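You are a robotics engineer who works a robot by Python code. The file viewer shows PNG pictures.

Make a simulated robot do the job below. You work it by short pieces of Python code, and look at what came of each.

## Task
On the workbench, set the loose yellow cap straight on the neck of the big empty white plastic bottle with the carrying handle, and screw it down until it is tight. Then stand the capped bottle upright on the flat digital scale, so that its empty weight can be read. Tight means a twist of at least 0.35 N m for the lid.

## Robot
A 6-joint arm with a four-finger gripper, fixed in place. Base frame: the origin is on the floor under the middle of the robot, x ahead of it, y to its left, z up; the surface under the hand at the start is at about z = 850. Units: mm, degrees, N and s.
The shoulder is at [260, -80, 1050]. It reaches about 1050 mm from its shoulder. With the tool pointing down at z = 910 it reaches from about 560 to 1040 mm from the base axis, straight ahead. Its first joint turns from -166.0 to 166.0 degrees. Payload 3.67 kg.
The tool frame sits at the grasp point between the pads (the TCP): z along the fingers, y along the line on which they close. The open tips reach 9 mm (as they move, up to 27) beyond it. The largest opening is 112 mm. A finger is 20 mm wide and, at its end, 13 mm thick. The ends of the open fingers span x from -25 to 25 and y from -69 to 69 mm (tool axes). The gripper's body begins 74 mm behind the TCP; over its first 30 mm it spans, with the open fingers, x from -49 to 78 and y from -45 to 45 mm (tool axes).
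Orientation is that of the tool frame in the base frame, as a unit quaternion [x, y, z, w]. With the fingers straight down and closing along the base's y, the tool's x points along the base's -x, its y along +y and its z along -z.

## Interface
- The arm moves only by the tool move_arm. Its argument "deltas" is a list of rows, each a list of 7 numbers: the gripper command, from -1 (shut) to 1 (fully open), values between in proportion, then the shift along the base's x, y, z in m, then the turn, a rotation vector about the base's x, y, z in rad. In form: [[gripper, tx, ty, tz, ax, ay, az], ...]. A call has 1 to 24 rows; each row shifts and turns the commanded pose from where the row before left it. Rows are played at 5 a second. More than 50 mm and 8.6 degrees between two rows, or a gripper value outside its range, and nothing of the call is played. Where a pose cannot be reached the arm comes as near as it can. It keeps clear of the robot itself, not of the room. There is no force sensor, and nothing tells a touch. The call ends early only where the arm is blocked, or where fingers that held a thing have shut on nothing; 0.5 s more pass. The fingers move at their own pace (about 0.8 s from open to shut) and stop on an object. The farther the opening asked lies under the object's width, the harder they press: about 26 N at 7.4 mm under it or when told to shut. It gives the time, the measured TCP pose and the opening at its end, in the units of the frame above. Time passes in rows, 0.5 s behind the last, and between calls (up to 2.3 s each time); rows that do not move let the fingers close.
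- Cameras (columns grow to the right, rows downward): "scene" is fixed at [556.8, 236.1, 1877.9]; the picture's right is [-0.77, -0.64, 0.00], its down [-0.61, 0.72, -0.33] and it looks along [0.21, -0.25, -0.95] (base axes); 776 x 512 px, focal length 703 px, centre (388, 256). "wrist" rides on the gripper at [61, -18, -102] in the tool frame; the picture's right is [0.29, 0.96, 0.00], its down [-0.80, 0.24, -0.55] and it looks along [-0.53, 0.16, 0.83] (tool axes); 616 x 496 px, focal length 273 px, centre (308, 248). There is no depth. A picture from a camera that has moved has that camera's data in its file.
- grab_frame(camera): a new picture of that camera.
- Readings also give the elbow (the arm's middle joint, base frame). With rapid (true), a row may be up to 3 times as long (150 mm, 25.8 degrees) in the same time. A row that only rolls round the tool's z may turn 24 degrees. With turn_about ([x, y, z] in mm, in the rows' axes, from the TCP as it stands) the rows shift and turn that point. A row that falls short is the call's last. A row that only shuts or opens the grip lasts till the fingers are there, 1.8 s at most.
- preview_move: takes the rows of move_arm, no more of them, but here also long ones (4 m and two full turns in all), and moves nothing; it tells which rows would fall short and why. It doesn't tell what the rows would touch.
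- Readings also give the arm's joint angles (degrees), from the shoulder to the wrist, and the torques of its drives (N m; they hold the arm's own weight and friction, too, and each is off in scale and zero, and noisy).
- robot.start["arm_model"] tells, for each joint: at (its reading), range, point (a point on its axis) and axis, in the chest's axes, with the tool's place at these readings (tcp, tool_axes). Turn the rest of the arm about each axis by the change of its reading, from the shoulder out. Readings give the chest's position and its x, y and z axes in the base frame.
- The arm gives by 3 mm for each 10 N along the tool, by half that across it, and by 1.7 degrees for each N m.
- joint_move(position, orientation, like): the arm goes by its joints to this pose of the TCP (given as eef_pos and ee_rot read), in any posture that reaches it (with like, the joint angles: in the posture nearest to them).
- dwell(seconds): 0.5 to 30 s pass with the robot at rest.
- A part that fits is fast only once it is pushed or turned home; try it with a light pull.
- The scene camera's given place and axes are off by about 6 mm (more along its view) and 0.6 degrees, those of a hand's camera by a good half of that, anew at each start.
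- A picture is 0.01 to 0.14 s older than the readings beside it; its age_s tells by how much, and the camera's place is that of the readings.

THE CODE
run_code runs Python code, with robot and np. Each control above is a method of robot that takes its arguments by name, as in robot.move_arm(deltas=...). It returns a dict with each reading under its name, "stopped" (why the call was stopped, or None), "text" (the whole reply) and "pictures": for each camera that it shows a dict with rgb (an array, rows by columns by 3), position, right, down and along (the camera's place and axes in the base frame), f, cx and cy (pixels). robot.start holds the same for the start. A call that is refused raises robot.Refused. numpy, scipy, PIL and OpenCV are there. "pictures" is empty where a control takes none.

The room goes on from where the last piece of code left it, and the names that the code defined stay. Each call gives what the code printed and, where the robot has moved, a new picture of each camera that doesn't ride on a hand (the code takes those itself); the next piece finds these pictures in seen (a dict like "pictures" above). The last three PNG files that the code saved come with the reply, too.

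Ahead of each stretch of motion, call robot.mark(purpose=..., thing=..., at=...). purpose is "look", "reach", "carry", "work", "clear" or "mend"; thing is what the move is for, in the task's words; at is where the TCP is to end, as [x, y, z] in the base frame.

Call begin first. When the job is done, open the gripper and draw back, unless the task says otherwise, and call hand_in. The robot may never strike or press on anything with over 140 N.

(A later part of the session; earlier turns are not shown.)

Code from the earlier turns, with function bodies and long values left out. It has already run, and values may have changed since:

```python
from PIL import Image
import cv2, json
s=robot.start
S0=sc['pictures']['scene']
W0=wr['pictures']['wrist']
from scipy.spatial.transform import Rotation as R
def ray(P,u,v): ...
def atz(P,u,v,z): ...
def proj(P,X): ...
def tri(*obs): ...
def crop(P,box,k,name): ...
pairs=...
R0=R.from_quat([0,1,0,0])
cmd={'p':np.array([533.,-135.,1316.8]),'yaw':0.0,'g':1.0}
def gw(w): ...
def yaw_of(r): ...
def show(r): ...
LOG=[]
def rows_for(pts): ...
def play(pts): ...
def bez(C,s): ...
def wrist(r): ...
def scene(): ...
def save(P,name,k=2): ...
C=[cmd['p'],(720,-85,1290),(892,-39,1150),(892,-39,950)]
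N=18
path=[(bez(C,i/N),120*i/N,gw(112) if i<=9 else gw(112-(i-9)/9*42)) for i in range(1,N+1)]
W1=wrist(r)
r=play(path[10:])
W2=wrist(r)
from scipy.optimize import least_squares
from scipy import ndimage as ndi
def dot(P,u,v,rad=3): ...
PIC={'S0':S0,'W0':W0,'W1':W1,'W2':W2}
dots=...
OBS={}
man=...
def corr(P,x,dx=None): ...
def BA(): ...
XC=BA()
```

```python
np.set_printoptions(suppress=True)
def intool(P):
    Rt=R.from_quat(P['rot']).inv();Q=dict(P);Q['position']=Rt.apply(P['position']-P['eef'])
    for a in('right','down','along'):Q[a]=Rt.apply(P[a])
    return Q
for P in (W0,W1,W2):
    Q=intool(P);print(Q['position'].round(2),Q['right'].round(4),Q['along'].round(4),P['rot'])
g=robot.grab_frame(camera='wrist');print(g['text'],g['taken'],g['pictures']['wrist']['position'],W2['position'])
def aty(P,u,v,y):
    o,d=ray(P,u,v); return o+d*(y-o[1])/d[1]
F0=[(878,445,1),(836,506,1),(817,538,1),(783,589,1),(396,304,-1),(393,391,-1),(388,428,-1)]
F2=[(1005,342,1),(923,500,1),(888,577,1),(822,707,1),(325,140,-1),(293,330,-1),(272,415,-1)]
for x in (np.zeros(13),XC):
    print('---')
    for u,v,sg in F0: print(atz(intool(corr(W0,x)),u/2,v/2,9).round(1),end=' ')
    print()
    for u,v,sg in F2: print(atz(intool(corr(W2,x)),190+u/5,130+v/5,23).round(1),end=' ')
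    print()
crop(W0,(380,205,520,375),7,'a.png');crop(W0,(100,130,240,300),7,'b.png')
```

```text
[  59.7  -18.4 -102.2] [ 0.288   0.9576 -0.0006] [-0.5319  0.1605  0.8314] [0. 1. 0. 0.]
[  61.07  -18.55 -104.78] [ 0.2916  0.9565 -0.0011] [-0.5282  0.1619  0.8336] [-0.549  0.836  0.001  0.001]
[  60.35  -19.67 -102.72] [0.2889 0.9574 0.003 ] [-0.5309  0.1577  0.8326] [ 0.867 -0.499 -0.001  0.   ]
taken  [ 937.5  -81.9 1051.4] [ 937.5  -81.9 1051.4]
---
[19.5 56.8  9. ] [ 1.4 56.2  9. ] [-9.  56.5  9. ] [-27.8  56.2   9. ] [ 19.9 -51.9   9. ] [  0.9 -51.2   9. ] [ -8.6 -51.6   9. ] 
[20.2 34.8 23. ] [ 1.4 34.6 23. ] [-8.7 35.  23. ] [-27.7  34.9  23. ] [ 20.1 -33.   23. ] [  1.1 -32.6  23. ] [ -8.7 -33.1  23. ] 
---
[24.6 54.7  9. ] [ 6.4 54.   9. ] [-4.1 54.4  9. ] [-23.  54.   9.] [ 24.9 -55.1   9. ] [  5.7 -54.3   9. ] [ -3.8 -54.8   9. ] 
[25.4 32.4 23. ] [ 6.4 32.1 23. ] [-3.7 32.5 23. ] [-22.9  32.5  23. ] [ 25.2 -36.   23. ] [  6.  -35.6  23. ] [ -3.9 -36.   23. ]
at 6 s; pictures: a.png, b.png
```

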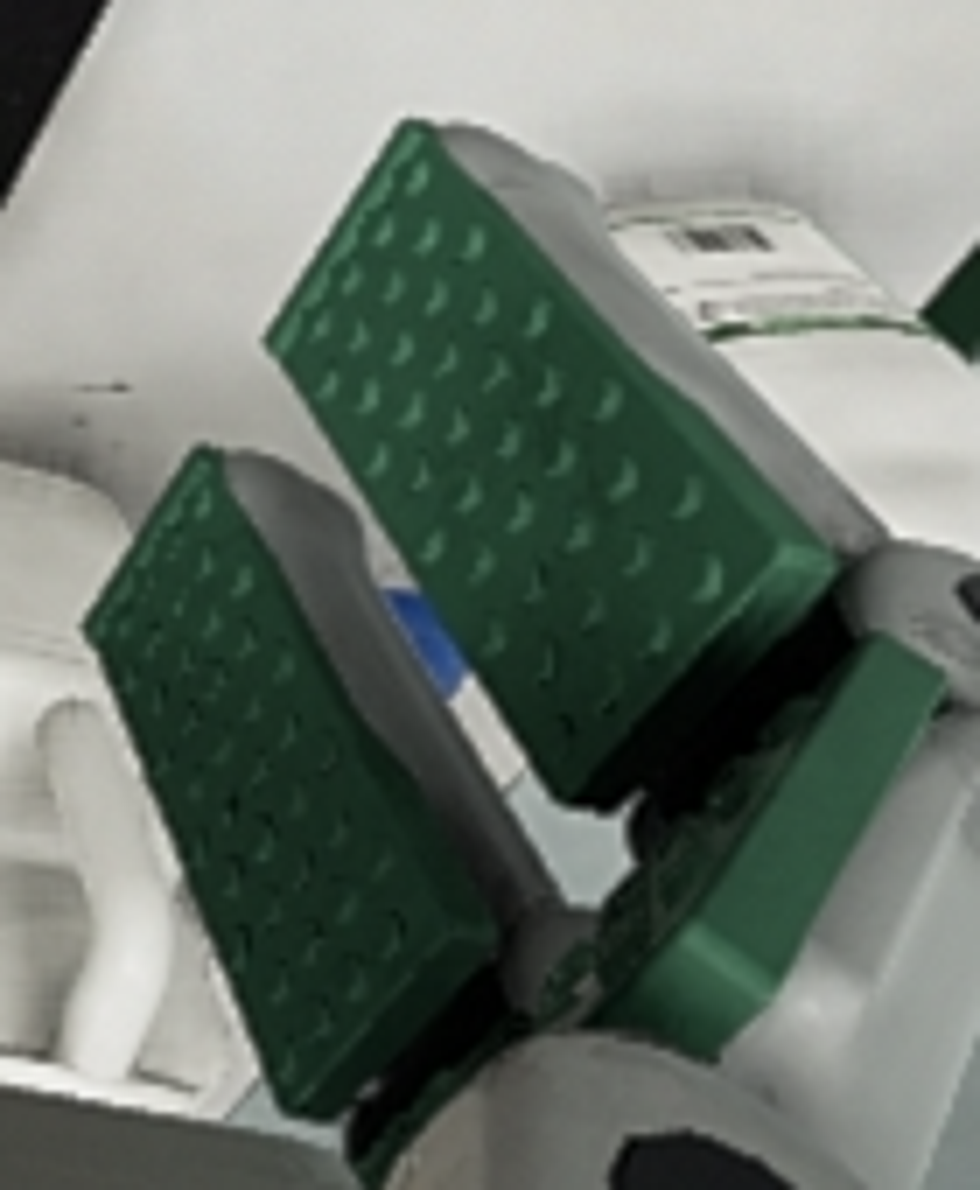

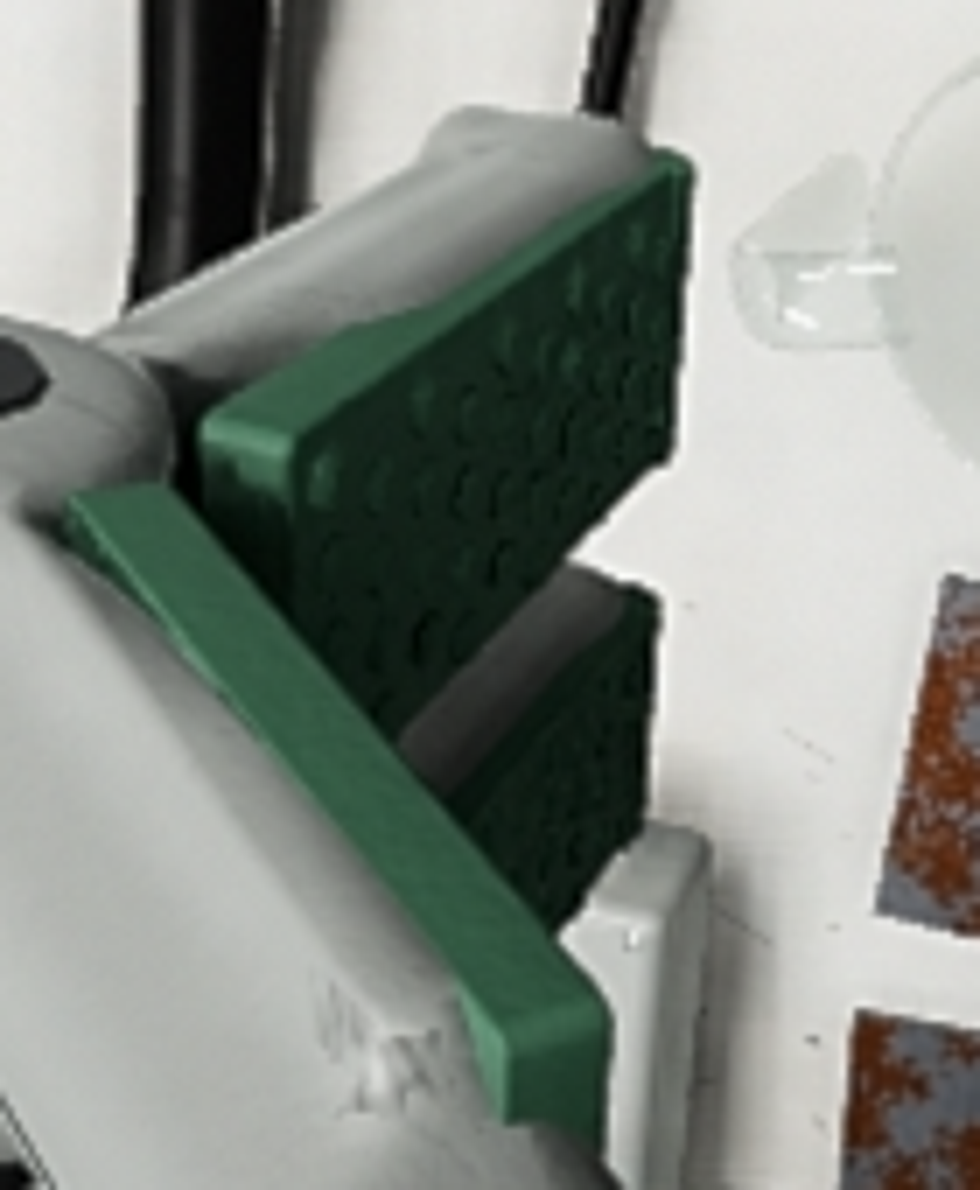

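```python
Q=intool(W0);CAM_AX=np.array([Q['right'],Q['down'],Q['along']]).T
CAM_P=np.array([60.6,-18.4,-102.3])
def pose_from_cam(P):
    Rt=R.from_matrix(np.array([P['right'],P['down'],P['along']]).T@np.linalg.inv(CAM_AX))
    P['rot']=Rt.as_quat();P['eef']=P['position']-Rt.apply(CAM_P);return P
for P in (W0,W1,W2): pose_from_cam(P);print(P['eef'].round(1))
def wrist(r):
    P=robot.grab_frame(camera='wrist')['pictures']['wrist'];P['open']=r['opening'];pose_from_cam(P);print('  cam-derived tcp',P['eef'].round(1),yaw_of({'ee_rot':P['rot']}));return P
def BA(verbose=True):
    keys=list(OBS);wn=[n for n in PIC if n[0]=='W']
    X0=np.array([tri(*[(PIC[n],*uv) for n,uv in OBS[k].items()])[0] for k in keys])
    def cams(x):
        D=x[13:13+6*len(wn)].reshape(-1,6)
        return {n:corr(P,x,D[wn.index(n)] if n in wn else None) for n,P in PIC.items()},D
    def res(x):
        X=x[13+6*len(wn):].reshape(-1,3);Q,D=cams(x)
        e=[x[:3]/5,x[3:6]/.45,x[6:9]/3.5,x[9:12]/.3,(D/[.7,.7,.7,.1,.1,.1]).ravel(),[(x[12]-850)/4]]
        T=intool(corr(W0,x));F=np.array([atz(T,u/2,v/2,9) for u,v,_ in F0])
        e.append([F[[0,1,2,3,5,6],0].mean()/.3,(F[:4,1].mean()+F[4:,1].mean())/2/.3,(T['position'][2]+104.3)/1.5])
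        for k,p in zip(keys,X):
            for n,uv in OBS[k].items(): e.append((proj(Q[n],p)-uv)/(0.25 if k[0]=='d' else 0.6))
            if k[0]=='d': e.append([(p[2]-x[12])/.2])
        return np.concatenate(e)
    o=least_squares(res,np.r_[np.zeros(12),850,np.zeros(6*len(wn)),X0.ravel()],loss='soft_l1',f_scale=2)
    sd=np.sqrt(np.diag(np.linalg.inv(o.jac.T@o.jac)))
    print('x',o.x[:13].round(2),'\nsd',sd[:13].round(2),'rms',np.sqrt(np.mean(o.fun**2)))
    X=o.x[13+6*len(wn):].reshape(-1,3);Q,D=cams(o.x);print(D.round(2))
    if verbose: print({k:p.round(1).tolist() for k,p in zip(keys,X)})
    return o.x[:13],Q
XC,CC=BA()
def yellow_contour(P,k=4):
    a=P['rgb'].astype(np.float32);y=((a[...,0]+a[...,1])/2-a[...,2])*(a[...,0]>a[...,1]*.95)*(a[...,1]>a[...,0]*.68)
    y=cv2.resize(y,None,fx=k,fy=k,interpolation=cv2.INTER_LINEAR)
    cs,_=cv2.findContours((y>55).astype(np.uint8),cv2.RETR_EXTERNAL,cv2.CHAIN_APPROX_NONE)
    return [(c[:,0]+.5)/k for c in cs if len(c)>100]
TH=np.linspace(0,2*np.pi,180,endpoint=False)
def circ(x,y,z,r): return np.c_[x+r*np.cos(TH),y+r*np.sin(TH),np.full(len(TH),z)]
from scipy.spatial import ConvexHull
def hulld(pp,pts):
    E=ConvexHull(pp).equations;return (pts@E[:,:2].T+E[:,2]).max(1)
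cont={}
for n in CC:
    c0=proj(CC[n],[890,-40,860]);cont[n]=min(yellow_contour(CC[n]),key=lambda c:np.linalg.norm(c.mean(0)-c0))[::4]
def rc(x,names=CC): return np.concatenate([hulld(proj(CC[n],np.r_[circ(x[0],x[1],XC[12],x[3]),circ(x[0],x[1],x[2],x[4])]),cont[n]) for n in names])
o=least_squares(rc,[890,-40,868,23,23],loss='soft_l1',f_scale=.4);print(o.x.round(2),np.std(o.fun))
for n in CC:
    o=least_squares(lambda x:rc([*x,x[3]],[n]),[890,-40,868,23],loss='soft_l1',f_scale=.4);print(n,o.x.round(2),np.std(o.fun))
T=intool(corr(W0,XC));print(T['position'])
print('tcp in W2 adj',CC['W2']['position']-R.from_quat(W2['rot']).apply(T['position']))
print('handle foot',tri((CC['S0'],110+690/5,160+680/5),(CC['W0'],270+840/7,230+555/7),(CC['W1'],580/2,597/2)))
print('step corner',tri((CC['S0'],110+700/5,160+392/5),(CC['W0'],270+632/7,230+655/7),(CC['W1'],500/2,553/2)))
print('handle top',tri((CC['S0'],110+497/5,160+455/5),(CC['W0'],270+868/7,230+903/7)))
for z in (1080,1100,1120,1140): print(z,atz(CC['S0'],155+490/16,200+457/16,z).round(1))
```

```text
[ 533.9 -135.  1316.7]
[ 805.2  -62.2 1179.2]
[891.3 -38.6 949.1]
x [ -5.73  -0.12  -0.12  -0.06  -0.06   0.29   4.34  -2.97  -2.21  -0.04
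   0.03   0.02 848.13] 
sd [3.55 3.67 3.42 0.2  0.19 0.21 0.83 0.5  1.13 0.13 0.12 0.2  1.51] rms 0.6360196458894253
[[-0.41  0.07  0.01 -0.03  0.05  0.14]
 [ 0.53  0.15 -0.76  0.02 -0.01 -0.01]
 [-0.01 -0.22  0.83  0.    0.04 -0.13]]
{'d1': [891.6, -83.8, 848.1], 'd2': [834.4, 22.5, 848.1], 'd3': [984.0, -73.7, 848.1], 'd4': [1176.9, -63.0, 848.1], 'd5': [1174.3, -141.1, 848.1], 'd6': [803.8, 188.2, 848.1], 'd7': [787.6, 118.3, 848.1], 'd8': [978.5, -25.2, 848.2], 'B3': [934.0, -121.1, 849.8], 'B2': [789.7, -116.9, 850.8], 'T': [754.4, 75.5, 868.1], 'A2': [973.3, -122.8, 852.8], 'A3': [1118.6, -115.2, 850.6], 'W1': [981.6, -43.0, 851.1], 'W2': [1126.0, -33.2, 849.9], 'B1': [787.8, -236.6, 848.6], 'B4': [927.8, -239.6, 853.6], 'L1': [767.9, -9.6, 867.8], 'L2': [743.6, -9.3, 864.9], 'L3': [742.6, 51.3, 865.3], 'L4': [767.7, 51.5, 866.3]}
[889.27 -38.54 867.7   23.3   23.32] 0.25042146277099947
S0 [889.29 -38.57 867.72  23.68] 0.16544700906180201
W0 [890.11 -38.33 868.13  23.46] 0.14242797130829576
W1 [889.3  -38.38 867.91  23.67] 0.09795922534379894
W2 [889.15 -38.45 867.18  23.32] 0.18761624792386775
[  64.93645883  -21.37382938 -104.5126556 ]
tcp in W2 adj [891.33423455 -38.79616841 949.91636568]
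handle foot (array([859.5, 161.2, 976.7]), [1.4, 1.1, 1.4])
step corner (array([907. , 102.8, 991.7]), [0.3, 1.5, 1.6])
handle top (array([ 897.6,  159.5, 1080. ]), [0.2, 0.2])
1080 [ 940.1  157.7 1080. ]
1100 [ 930.3  159.7 1100. ]
1120 [ 920.6  161.7 1120. ]
1140 [ 910.8  163.6 1140. ]
at 6 s; pictures: none, as the robot has not moved
```

```python
def line(p1,n,yaw=None,g=None,ease=True):
    p0=cmd['p'];y0=cmd['yaw'];yaw=y0 if yaw is None else yaw;g=cmd['g'] if g is None else g;out=[]
    for i in range(1,n+1):
        s_=i/n
        if ease: s_=s_*s_*(3-2*s_)
        out.append((p0+(np.array(p1,float)-p0)*s_,y0+(yaw-y0)*s_,g))
    return out
robot.mark(purpose='reach',thing='loose yellow cap',at=[889.5,-38.6,879.5])
r=play(line([889.8,-38.7,879.5],5));W3=wrist(r)
C3=corr(W3,XC);T3=intool(C3)
c=max(yellow_contour(W3),key=len)[::4]
o=least_squares(lambda x:hulld(proj(T3,np.r_[circ(x[0],x[1],x[2],23.35),circ(x[0],x[1],x[3],23.35)]),c),[0,0,12,32],loss='soft_l1',f_scale=.4);print('cap in tool',o.x.round(2),np.std(o.fun))
save(W3,'a.png')
```

```text
t 7.0 pos [888.0, -38.4, 880.3] yaw/tilt (np.float64(120.09806481973081), array([ 0.08, -0.31])) open 69.7 stop None
  q [-10.1, 42.3, 0.0, 89.0, 0.2, 48.6, -110.2] tau [-0.63, -22.63, -0.01, -14.62, -1.05, -0.02, 0.09]
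  cam-derived tcp [889.9 -38.5 880.5] (np.float64(120.08013508625645), array([-0.12, -0.08]))
cap in tool [-1.16  1.63 15.45 37.57] 1.5328301279498964
at 7 s; pictures: scene, a.png
```

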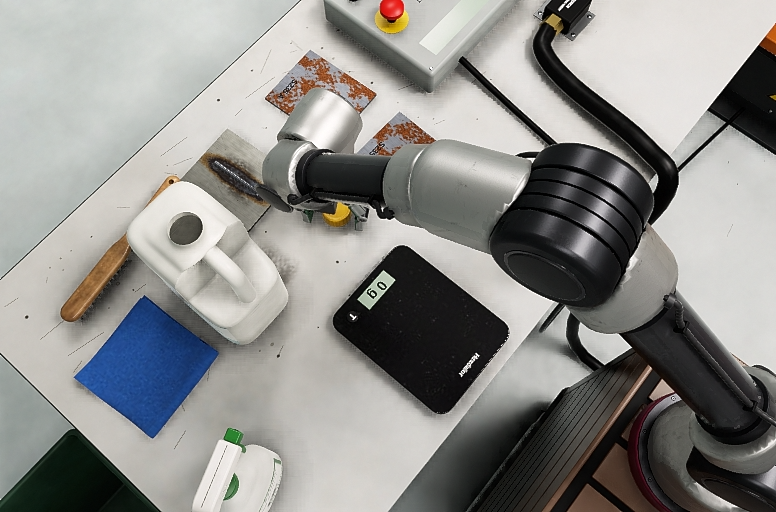

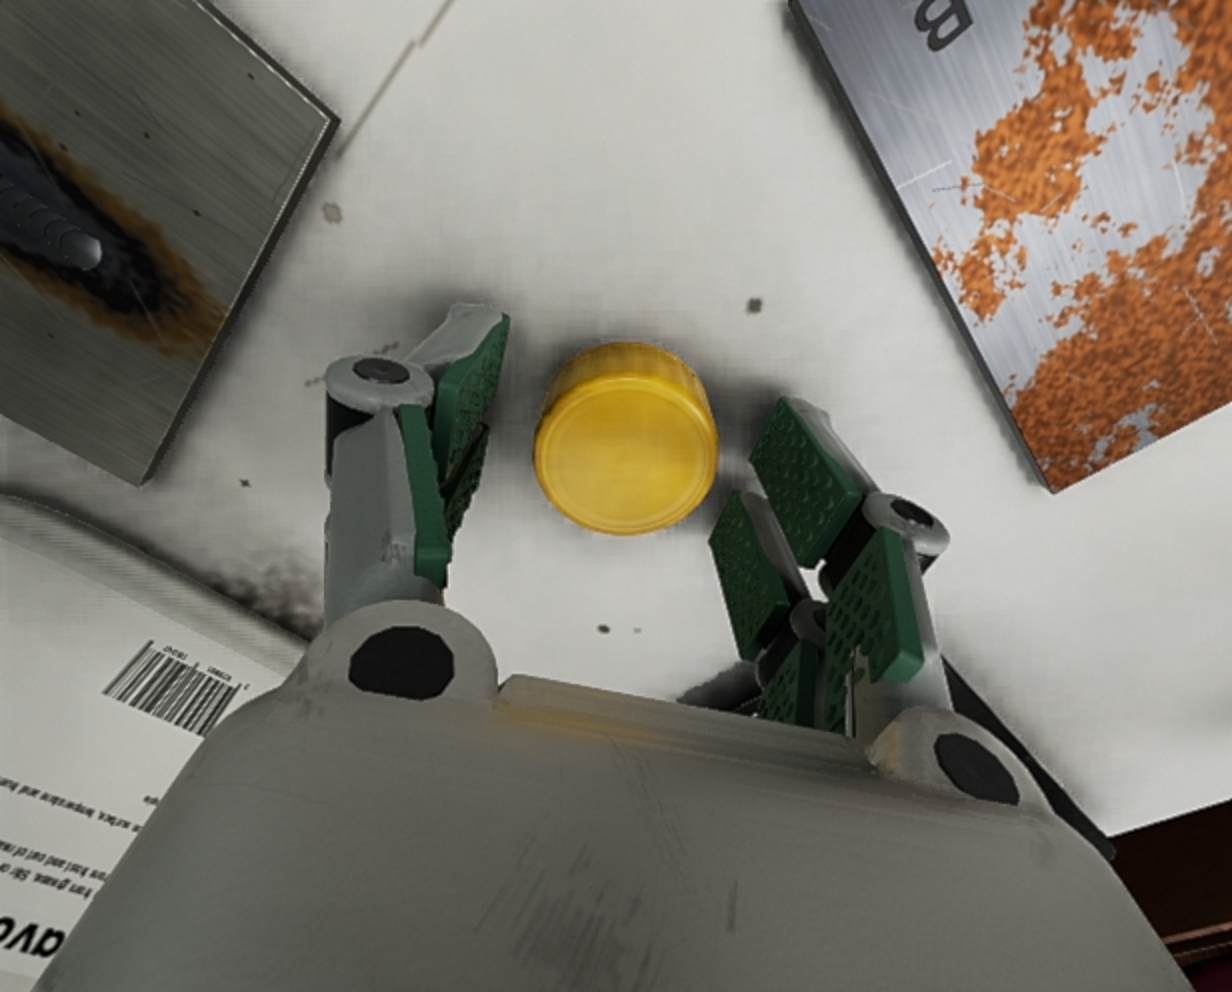

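```python
def yellow_contour(P,k=4,th=40):
    a=P['rgb'].astype(np.float32);y=np.minimum(a[...,0],a[...,1]*1.5)-a[...,2]
    y=cv2.resize(y,None,fx=k,fy=k,interpolation=cv2.INTER_LINEAR)
    cs,_=cv2.findContours((y>th).astype(np.uint8),cv2.RETR_EXTERNAL,cv2.CHAIN_APPROX_NONE)
    return [(c[:,0]+.5)/k for c in cs if len(c)>100]
def near(cs,p): return min(cs,key=lambda c:np.linalg.norm(c.mean(0)-p))
PIC['W3']=W3
OBS['d1']['W3']=dot(W3,755/2,305/2,9);OBS['d8']['W3']=dot(W3,332/2,212/2,9);OBS['d2']['W3']=dot(W3,603/2,629/2,5)
OBS['B2']['W3']=(1055/2,491/2);OBS['W1']['W3']=(333/2,119/2)
XC,CC=BA(False)
T3=intool(corr(W3,XC))
c=near(yellow_contour(W3,th=55),(312,220))[::4]
o=least_squares(lambda x:hulld(proj(T3,np.r_[circ(x[0],x[1],x[2],23.35),circ(x[0],x[1],x[3],23.35)]),c),[0,0,12,32],loss='soft_l1',f_scale=.4);print('cap in tool',o.x.round(2),np.std(o.fun))
def overlay(P,box,k,name,curves=(),pts=()):
    im=Image.fromarray(P['rgb']).crop(box);a=np.array(im.resize((im.width*k,im.height*k),Image.BICUBIC))
    cols=[(255,0,0),(0,0,255),(0,200,0),(255,0,255),(0,200,200)]
    for i,cv in enumerate(curves): cv2.polylines(a,[((np.array(cv)-box[:2])*k).round().astype(np.int32)],True,cols[i%5],1,cv2.LINE_AA)
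    for p in pts: cv2.circle(a,tuple(((np.array(p)-box[:2])*k).round().astype(int).tolist()),2,(0,255,255),-1)
    Image.fromarray(a).save(name)
x=o.x
overlay(W3,(230,140,410,300),6,'a.png',[proj(T3,circ(x[0],x[1],x[2],23.35)),proj(T3,circ(x[0],x[1],x[3],23.35))],c[::3])
cont['W3']=c
o=least_squares(lambda x:rc([*x,x[3]],['W1','W2','W3']),[890,-40,868,23],loss='soft_l1',f_scale=.4);print(o.x.round(2),np.std(o.fun))
```

```text
x [ -6.37   0.71   0.68  -0.1   -0.05   0.28   4.21  -2.9   -2.53  -0.01
   0.15   0.04 846.73] 
sd [3.53 3.68 3.39 0.21 0.19 0.21 0.83 0.49 1.12 0.12 0.12 0.2  1.34] rms 0.8694553537318265
[[-0.43  0.02  0.12 -0.05  0.03  0.15]
 [ 0.41  0.23 -1.03  0.03  0.02 -0.  ]
 [-0.21 -0.34 -0.06 -0.04  0.12 -0.11]
 [ 0.34  0.07  1.06  0.02 -0.12 -0.03]]
cap in tool [-0.51  1.4  14.42 36.58] 1.0856983990646978
[889.37 -39.05 867.69  23.24] 0.7932177261993414
at 7 s; pictures: a.png
```

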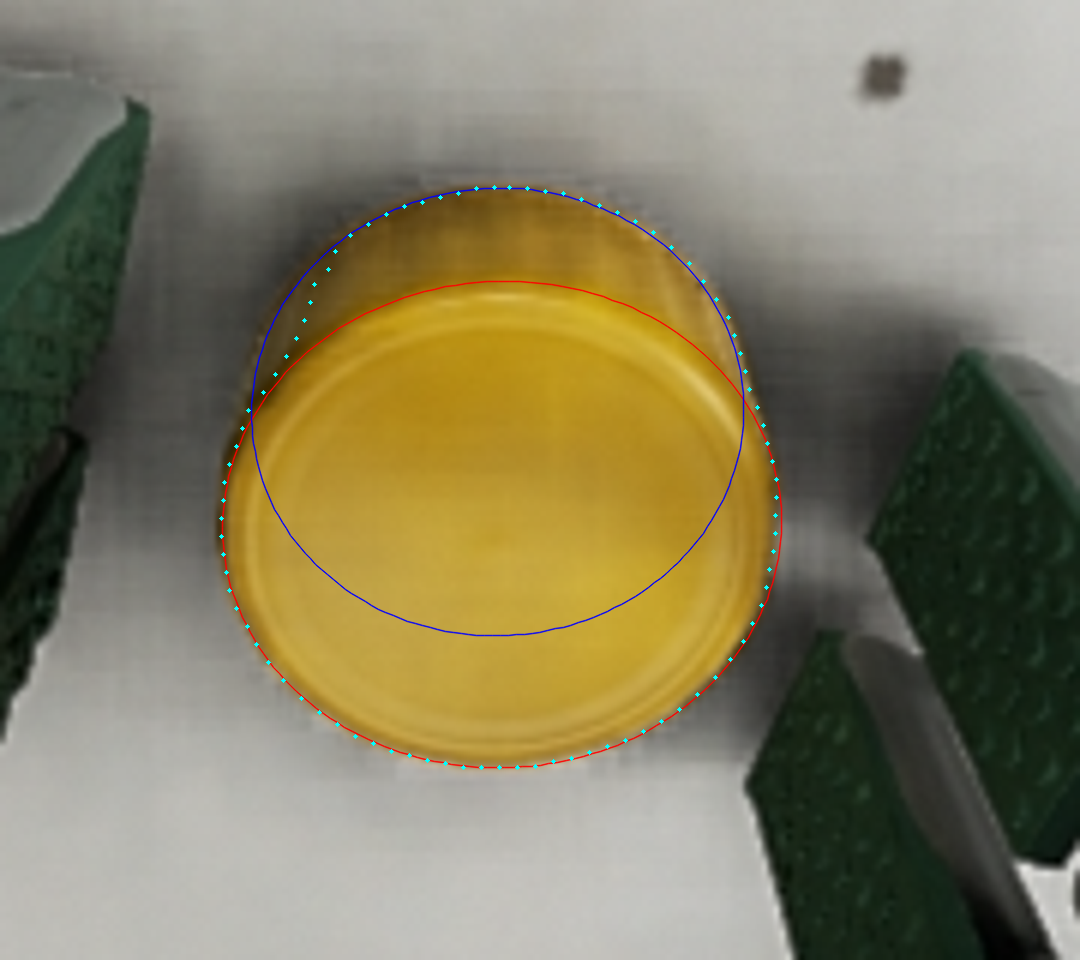

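```python
robot.mark(purpose='reach',thing='loose yellow cap',at=[889.3,-39,878])
r=play([((889.3,-39,877.7),120,-1),((889.3,-39,877.7),120,-1),((889.3,-39,877.7),120,-1),((889.3,-39,877.7),120,-1)]);W4=wrist(r)
save(W4,'a.png')
T=intool(corr(W0,XC))
overlay(W4,(230,140,410,300),6,'b.png',[proj(T,circ(0,0,11.5,23.35)),proj(T,circ(0,0,32.5,23.35))])
def virt(p,yaw):
    Rt=R.from_euler('z',yaw,degrees=True)*R0;Q=dict(T);Q['position']=np.array(p)+Rt.apply(T['position'])
    for a in('right','down','along'):Q[a]=Rt.apply(T[a])
    return Q
C=[cmd['p'],(889,-39,1100),(885,-30,1270),(900,90,1260),(921,161,1225)]
ss=np.linspace(0,1,400);B=np.array([bez(C,a) for a in ss]);L=np.r_[0,np.cumsum(np.linalg.norm(np.diff(B,axis=0),axis=1))];print(L[-1])
N=14;path=[(bez(C,np.interp(L[-1]*i/N,L,ss)),120+70*max(0,i-1)/(N-1),-1) for i in range(1,N+1)]
for i,(p,y,g) in enumerate(path): print(i,p.round(),round(y),proj(virt(p,y),[922,161,1115]).round())
print(robot.preview_move(deltas=rows_for(path))['text'])
```

```text
t 8.6 pos [887.6, -38.3, 877.6] yaw/tilt (np.float64(120.09761031198352), array([ 0.24, -0.27])) open 46.8 stop None
  q [-10.0, 42.5, 0.0, 88.9, 0.3, 48.7, -110.3] tau [-0.73, -21.95, -0.01, -14.51, -1.11, 0.03, 0.07]
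  cam-derived tcp [889.8 -38.4 878.5] (np.float64(120.19454540703653), array([ 0.09, -0.17]))
500.520477989061
0 [889. -39. 913.] 120 [-1994.  3087.]
1 [889. -38. 949.] 125 [-884. 1409.]
2 [889. -37. 985.] 131 [-524.  868.]
3 [ 889.  -35. 1021.] 136 [-338.  596.]
4 [ 889.  -32. 1056.] 142 [-219.  429.]
5 [ 889.  -28. 1092.] 147 [-131.  317.]
6 [ 889.  -20. 1127.] 152 [-59. 237.]
7 [ 890.  -10. 1161.] 158 [  5. 179.]
8 [ 892.    6. 1193.] 163 [ 66. 140.]
9 [ 895.   29. 1220.] 168 [125. 117.]
10 [ 899.   59. 1237.] 174 [182. 110.]
11 [ 905.   94. 1243.] 179 [233. 119.]
12 [ 913.  129. 1237.] 185 [276. 139.]
13 [ 921.  161. 1225.] 190 [310. 169.]
would fall short: row 14 (row 14: joint 5 at its end (1 is at the shoulder); short by 29.0 mm and 4.0 degrees; no clear posture reaches the last pose from here; it does with the tool turned by [3.0, -15.0, 0.0] degrees about the base axes)
at 9 s; pictures: scene, a.png, b.png
```

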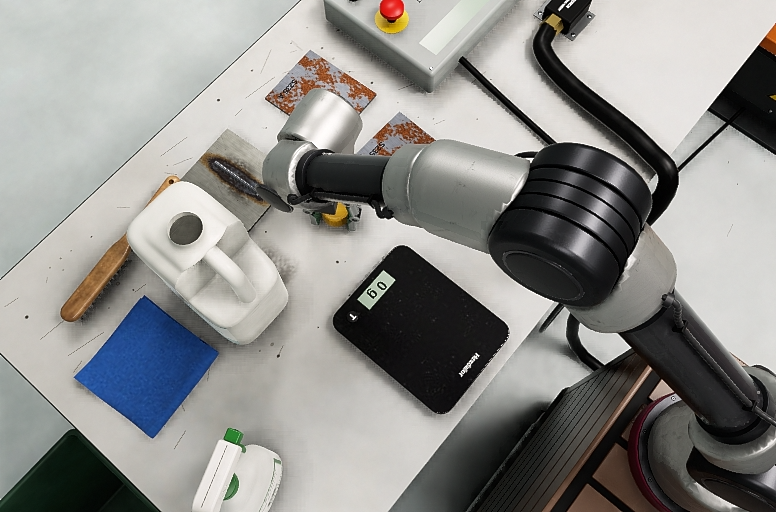

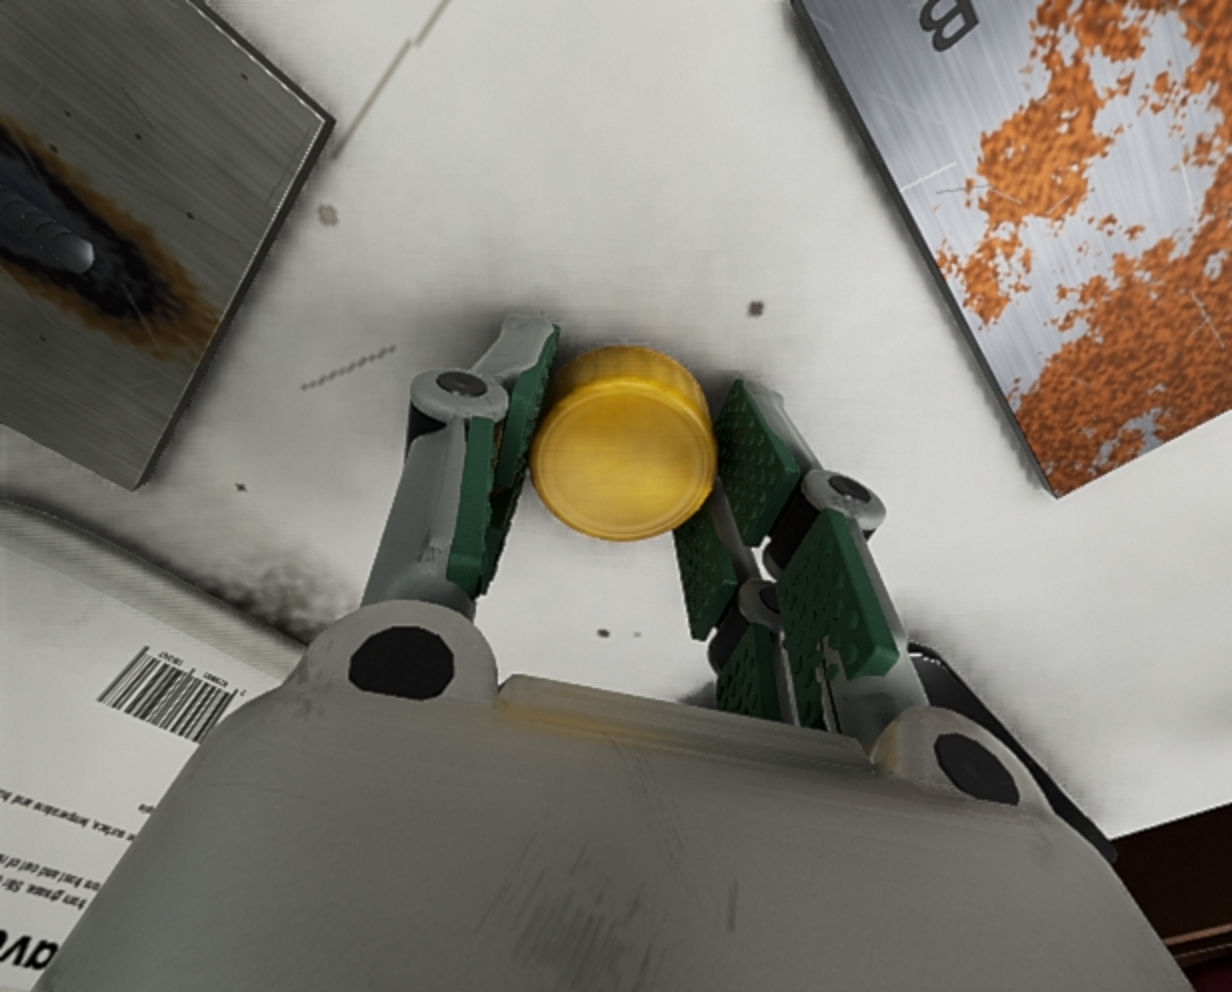

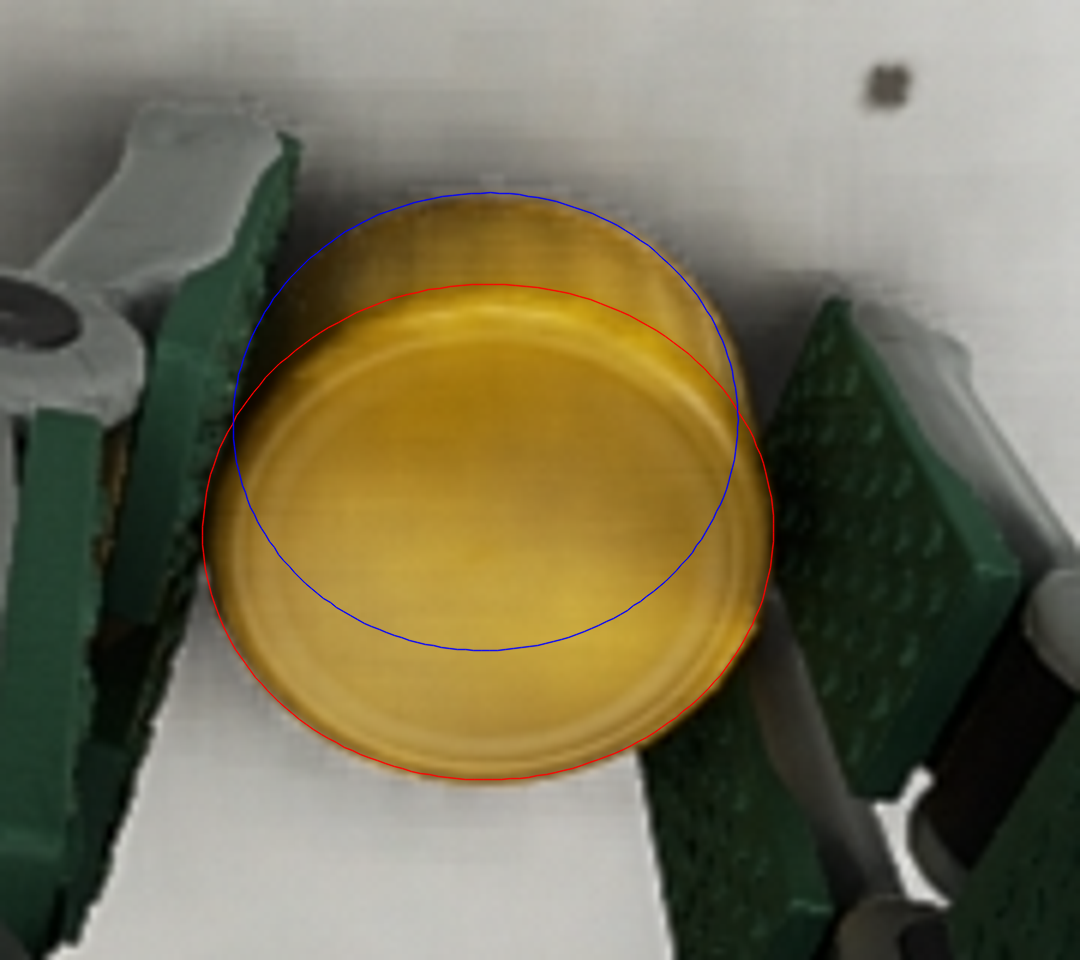

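```python
for z in (1225,1180,1140):
  for y in (190,185,175,150):
    pts=[((889,-39,1100),140,-1),((895,30,1220),min(y,165),-1),((921,161,z),y,-1)]
    print(z,y,robot.preview_move(deltas=rows_for(pts))['text'])
```

```text
1225 190 would fall short: row 3 (row 3: joint 5 at its end (1 is at the shoulder); short by 16.0 mm and 3.0 degrees; no clear posture reaches the last pose from here; it does with the tool turned by [3.0, -15.0, 0.0] degrees about the base axes)
1225 185 would fall short: row 3 (row 3: joint 5 at its end (1 is at the shoulder); short by 16.0 mm and 2.0 degrees; no clear posture reaches the last pose from here; it does with the tool turned by [23.0, -19.0, 0.0] degrees about the base axes)
1225 175 would fall short: row 3 (row 3: joint 5 at its end (1 is at the shoulder); short by 16.0 mm and 1.0 degrees; no clear posture reaches the last pose from here; it does with the tool turned by [19.0, -23.0, 0.0] degrees about the base axes)
1225 150 would fall short: row 3 (row 3: joint 5 at its end (1 is at the shoulder); short by 15.0 mm and 0.0 degrees; no clear posture reaches the last pose from here; it does with the tool turned by [4.0, -14.0, 0.0] degrees about the base axes)
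1180 190 every row is in reach
1180 185 every row is in reach
1180 175 every row is in reach
1180 150 every row is in reach
1140 190 every row is in reach
1140 185 every row is in reach
1140 175 every row is in reach
1140 150 every row is in reach
at 9 s; pictures: scene
```

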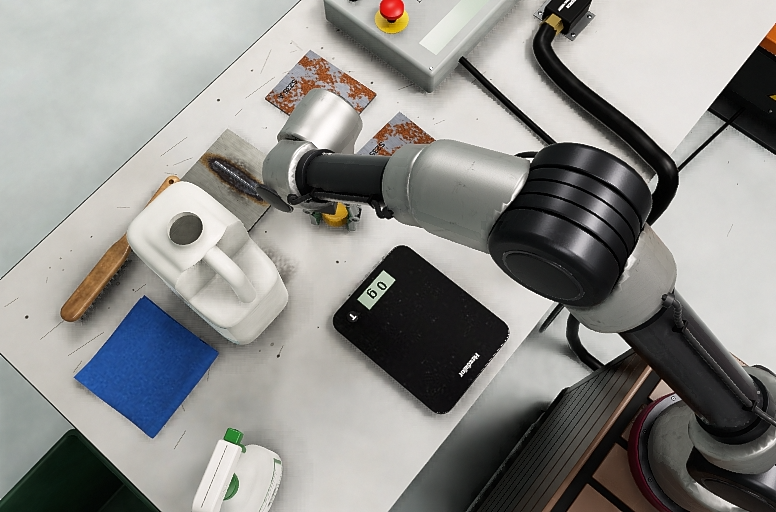

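```python
def curve(C,N,yaw1,g=None,ease=0.0,lag=0):
    ss=np.linspace(0,1,400);B=np.array([bez(C,a) for a in ss]);L=np.r_[0,np.cumsum(np.linalg.norm(np.diff(B,axis=0),axis=1))];out=[]
    for i in range(1,N+1):
        f=i/N;f=(1-ease)*f+ease*f*f*(3-2*f)
        out.append((bez(C,np.interp(L[-1]*f,L,ss)),cmd['yaw']+(yaw1-cmd['yaw'])*max(0,i-lag)/(N-lag),cmd['g'] if g is None else g))
    return out
path=curve([cmd['p'],(889,-39,1050),(885,-39,1180),(897,45,1200)],11,172,ease=.5,lag=1)
print(robot.preview_move(deltas=rows_for(path))['text'],proj(virt(*path[-1][:2]),[922,161,1115]))
robot.mark(purpose='carry',thing='loose yellow cap',at=[897,45,1200])
r=play(path);W5=wrist(r);save(W5,'a.png');crop(W5,(60,70,240,230),6,'b.png')
```

```text
every row is in reach [134.62971752 115.77976469]
t 11.3 pos [897.4, 47.1, 1199.0] yaw/tilt (np.float64(172.31878514394964), array([ 0.34, -0.14])) open 46.8 stop None
  q [-17.4, 34.3, 0.0, 52.5, 0.1, 93.4, -155.0] tau [-0.55, -21.6, 0.07, -17.52, -1.39, 0.08, 0.15]
  cam-derived tcp [ 899.2   48.1 1199.8] (np.float64(172.27766135921541), array([ 0.1 , -0.05]))
at 11 s; pictures: scene, a.png, b.png
```

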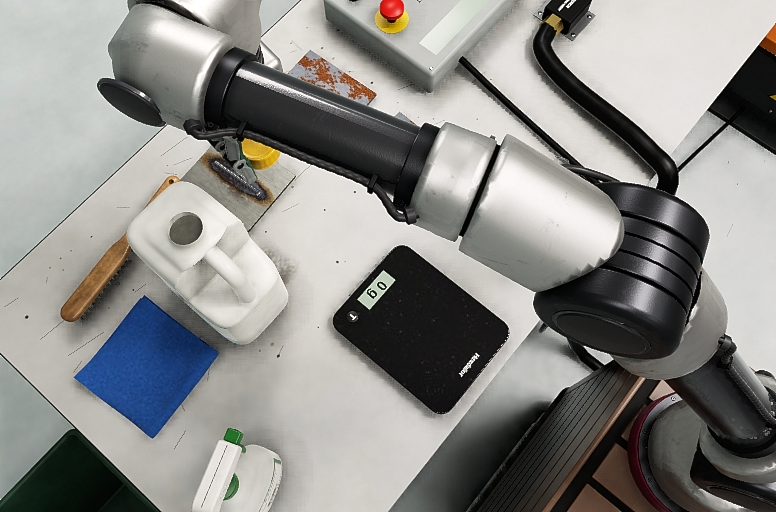

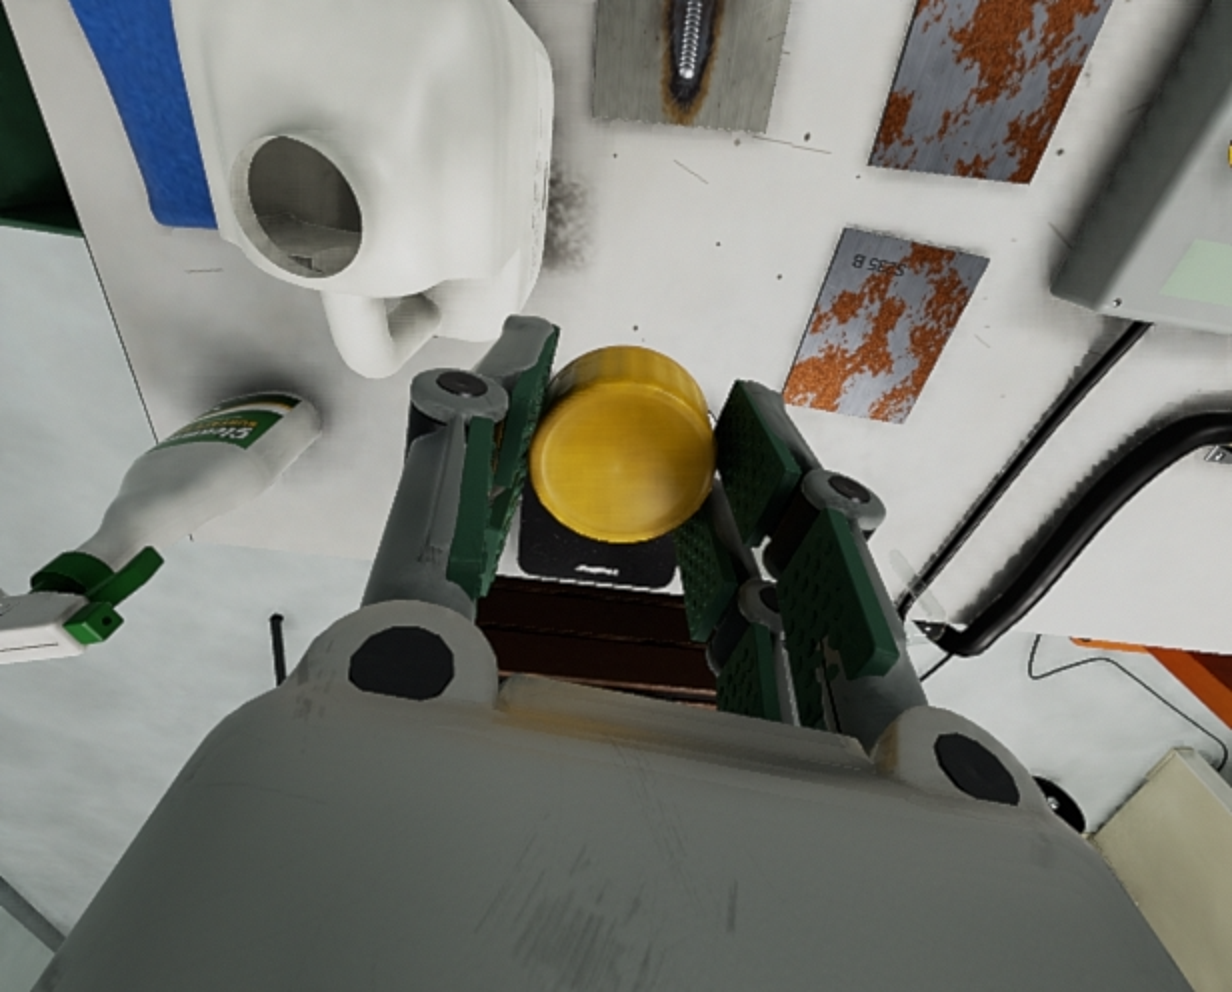

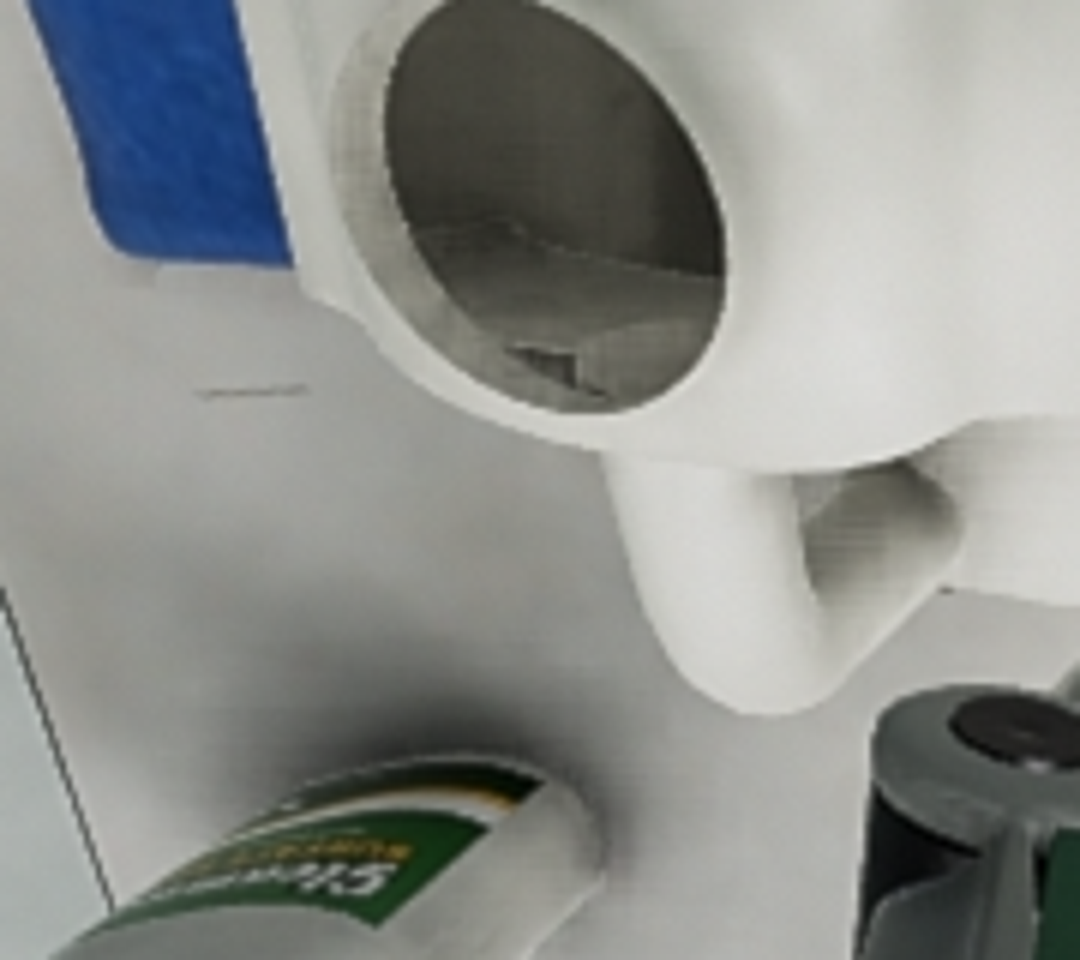

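```python
S2=seen['scene']
W5b=wrist(r)
PIC['W5']=W5b
for k,(u,v) in {'d1':(779,276),'d2':(635,327),'d3':(807,136),'d8':(737,142)}.items(): OBS[k]['W5']=dot(W5b,u/2,v/2,4);print(k,OBS[k]['W5'],dot(W5,u/2,v/2,4))
for k,(u,v) in {'B3':(844,227),'B4':(989,259),'B1':(904,423),'A2':(869,165),'W1':(766,132)}.items(): OBS[k]['W5']=(u/2,v/2)
OBS['A1']={'S0':(376,94),'W0':(222,274),'W5':(1029/2,183/2)}
OBS['d9']={'S0':dot(S0,744/2,165/2),'W5':dot(W5b,1060/2,152/2)}
OBS['d10']={'S0':dot(S0,531/2,464/2),'W5':dot(W5b,615/2,155/2),'W3':dot(W3,245/2,483/2,5)}
XC,CC=BA()
crop(W5b,(100,55,200,155),10,'a.png')
print(tri((CC['S0'],155+490/16,200+457/16),(CC['W5'],148,103)))
```

```text
cam-derived tcp [ 899.2   48.1 1199.8] (np.float64(172.27766135921541), array([ 0.1 , -0.05]))
d1 (np.float64(389.816765578635), np.float64(138.45771513353117)) (np.float64(389.8131352619234), np.float64(138.46207974980453))
d2 (np.float64(317.8948640483384), np.float64(164.0797583081571)) (np.float64(317.89725590299935), np.float64(164.07338864071474))
d3 (np.float64(403.6308337288404), np.float64(68.53670305331435)) (np.float64(403.61921343711595), np.float64(68.5406390823433))
d8 (np.float64(368.18030260577194), np.float64(70.18716727374614)) (np.float64(368.1625622984462), np.float64(70.23512166520082))
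x [ -5.77   0.28  -0.81  -0.1   -0.01   0.32   3.74  -2.85  -1.92  -0.06
   0.19   0.05 846.55] 
sd [3.28 3.29 3.13 0.18 0.18 0.2  0.73 0.47 1.01 0.1  0.1  0.19 1.18] rms 1.0662830514417208
[[-0.36 -0.04  0.06 -0.08  0.02  0.17]
 [ 0.44  0.25 -1.15  0.02 -0.01  0.04]
 [-0.28 -0.23 -0.06 -0.02  0.12 -0.06]
 [ 0.07  0.27  0.63  0.02 -0.06  0.06]
 [ 0.24 -0.26  0.45 -0.06 -0.03 -0.3 ]]
{'d1': [891.1, -84.1, 846.5], 'd2': [833.9, 22.3, 846.6], 'd3': [983.4, -73.9, 846.5], 'd4': [1176.5, -63.1, 846.5], 'd5': [1174.0, -141.3, 846.5], 'd6': [803.1, 188.0, 846.6], 'd7': [786.9, 118.0, 846.5], 'd8': [976.7, -25.5, 846.5], 'B3': [933.3, -121.3, 848.2], 'B2': [789.1, -117.3, 850.9], 'T': [753.7, 75.2, 866.7], 'A2': [974.2, -123.1, 848.5], 'A3': [1118.5, -115.4, 848.6], 'W1': [981.4, -43.3, 850.8], 'W2': [1125.7, -33.4, 847.9], 'B1': [786.5, -236.3, 849.6], 'B4': [928.8, -240.6, 849.4], 'L1': [767.2, -9.9, 866.7], 'L2': [742.9, -9.5, 863.8], 'L3': [741.9, 51.0, 863.9], 'L4': [767.1, 51.2, 864.9], 'A1': [981.4, -242.5, 847.9], 'd9': [1002.2, -255.0, 846.5], 'd10': [952.9, 57.6, 846.6]}
(array([ 929.7,  160.6, 1100.4]), [0.9, 0.9])
at 11 s; pictures: a.png
```

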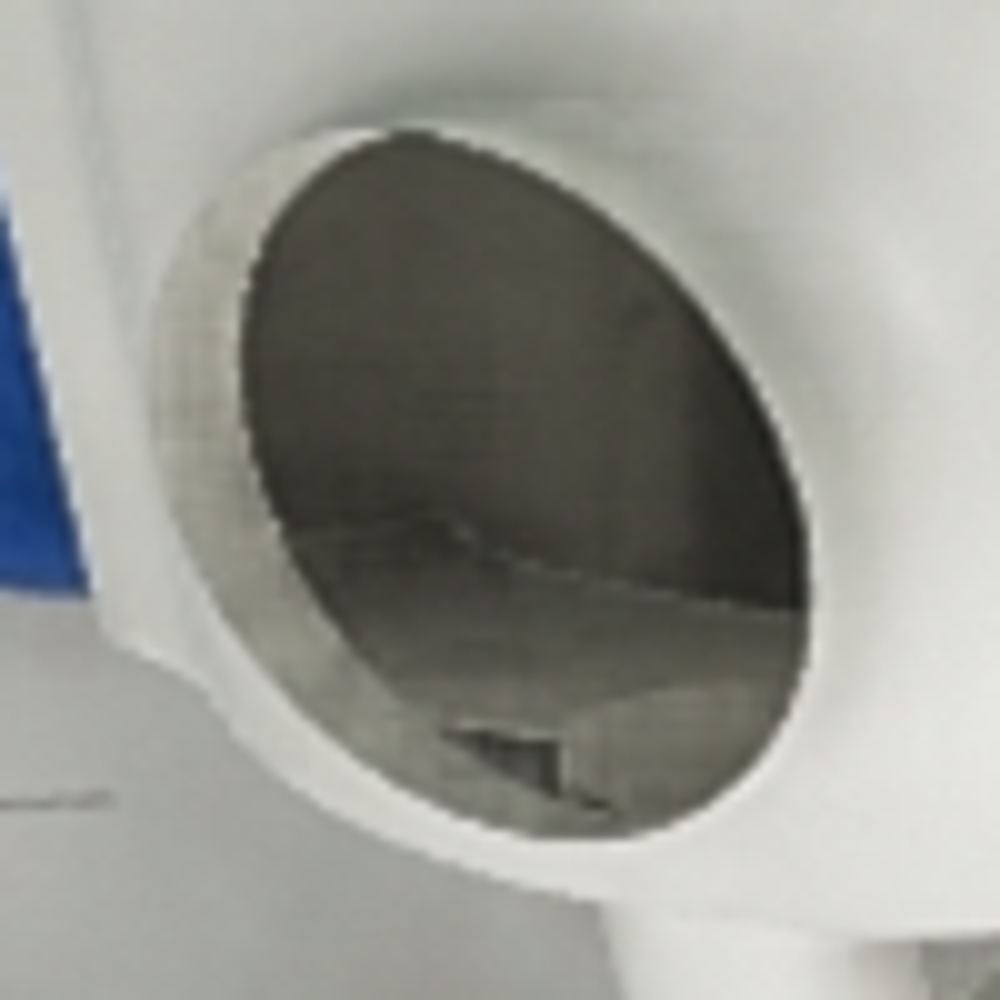

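```python
OBS['d8'].pop('W5');OBS['d8'].pop('S0')
XC,CC=BA(False)
rimW=np.array([(420,128),(520,160),(600,208),(700,305),(770,420),(805,530),(808,640),(775,745),(700,815),(580,841),(460,820),(350,762),(250,660),(185,545),(152,420),(158,290),(205,195)])/10+(100,55)
rimS=np.array([(500,190),(600,203),(690,255),(748,340),(767,440),(745,535),(680,630),(580,695),(450,720),(340,695),(262,630),(232,365),(300,275),(390,215)])/16+(155,200)
def refine(P,pts,ctr,rng=1.5):
    g=ndi.gaussian_filter(P['rgb'].astype(float).mean(2),.5);out=[]
    for p in pts:
        n=(p-ctr)/np.linalg.norm(p-ctr);t=np.linspace(-rng,rng,31);q=p+t[:,None]*n
        v=ndi.map_coordinates(g,[q[:,1]-.5,q[:,0]-.5],order=3);out.append(q[np.argmax(np.gradient(v))])
    return np.array(out)
RIM={'W5':refine(W5b,rimW,np.array([148,103])),'S0':refine(S0,rimS,np.array([185.6,228.5]),1)}
def rr(x): return np.concatenate([hulld(proj(CC[n],circ(*x)),p) for n,p in RIM.items()])
o=least_squares(rr,[930,160,1100,20],loss='soft_l1',f_scale=.4);NECK=o.x;print(o.x.round(2),o.fun.round(1))
low=np.array([(300,185),(255,270),(240,370),(260,480),(310,590),(350,645)])/10+(100,55)
o2=least_squares(lambda x:hulld(proj(CC['W5'],circ(NECK[0],NECK[1],x[0],x[1])),low),[1088,20]);print('lower',o2.x,o2.fun)
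overlay(W5b,(100,55,200,155),10,'a.png',[proj(CC['W5'],circ(*NECK)),proj(CC['W5'],circ(*NECK[:2],*o2.x))])
overlay(S0,(155,200,215,260),16,'b.png',[proj(CC['S0'],circ(*NECK)),proj(CC['S0'],circ(*NECK[:2],*o2.x))])
T=intool(corr(W0,XC))
c=near(yellow_contour(W5b,th=35),(312,220))[::4]
c=c[(c[:,1]<190)|(c[:,1]>215)]
o=least_squares(lambda x:hulld(proj(T,np.r_[circ(x[0],x[1],x[2],x[3]),circ(x[0],x[1],32,x[4])]),c),[0,0,12,23,23.5],loss='soft_l1',f_scale=.3);CAPT=o.x;print('cap in tool',o.x.round(2),np.std(o.fun))
tcp=CC['W5']['position']-R.from_quat(W5b['rot']).apply(T['position']);print(tcp)
cc=tcp+R.from_quat(W5b['rot']).apply([CAPT[0],CAPT[1],32]);print(cc)
overlay(S2,(220,120,300,190),13,'c.png',[proj(CC['S0'],circ(*cc,23.6)),proj(CC['S0'],circ(cc[0],cc[1],cc[2]+20,23.2))])
```

```text
x [ -6.08  -1.27   0.35   0.    -0.04   0.31   3.88  -2.86  -2.    -0.06
   0.16   0.08 846.69] 
sd [3.29 3.3  3.12 0.18 0.18 0.2  0.74 0.47 1.01 0.1  0.1  0.19 1.18] rms 0.8403500357259122
[[-0.36 -0.01  0.04 -0.07  0.03  0.17]
 [ 0.38  0.24 -1.04  0.02 -0.03  0.04]
 [-0.22 -0.24 -0.04 -0.03  0.11 -0.07]
 [ 0.15  0.21  0.67  0.03 -0.06  0.05]
 [ 0.16 -0.18  0.32 -0.07 -0.03 -0.24]]
[ 928.97  159.97 1102.92   20.76] [ 0.2 -0.  -0.  -0.1 -0.1  0.2  0.1  0.  -0.1 -0.1  0.2  0.1 -0.  -0.
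  0.  -0.2 -0.2  0.1 -0.  -0.2 -0.1  0.2 -0.2  0.  -0.1  0.2  0.2 -0.
  0.2  0.3  0.1]
lower [1090.14034392   21.70607946] [ 0.03705387 -0.10620057  0.09143794 -0.00194909  0.03638434 -0.05773011]
cap in tool [-1.86  0.49 11.65 22.96 25.01] 1.1779186415259209
[ 899.34888216   47.91923844 1200.12940728]
[ 897.37829584   47.70835031 1168.13272986]
at 11 s; pictures: a.png, b.png, c.png
```

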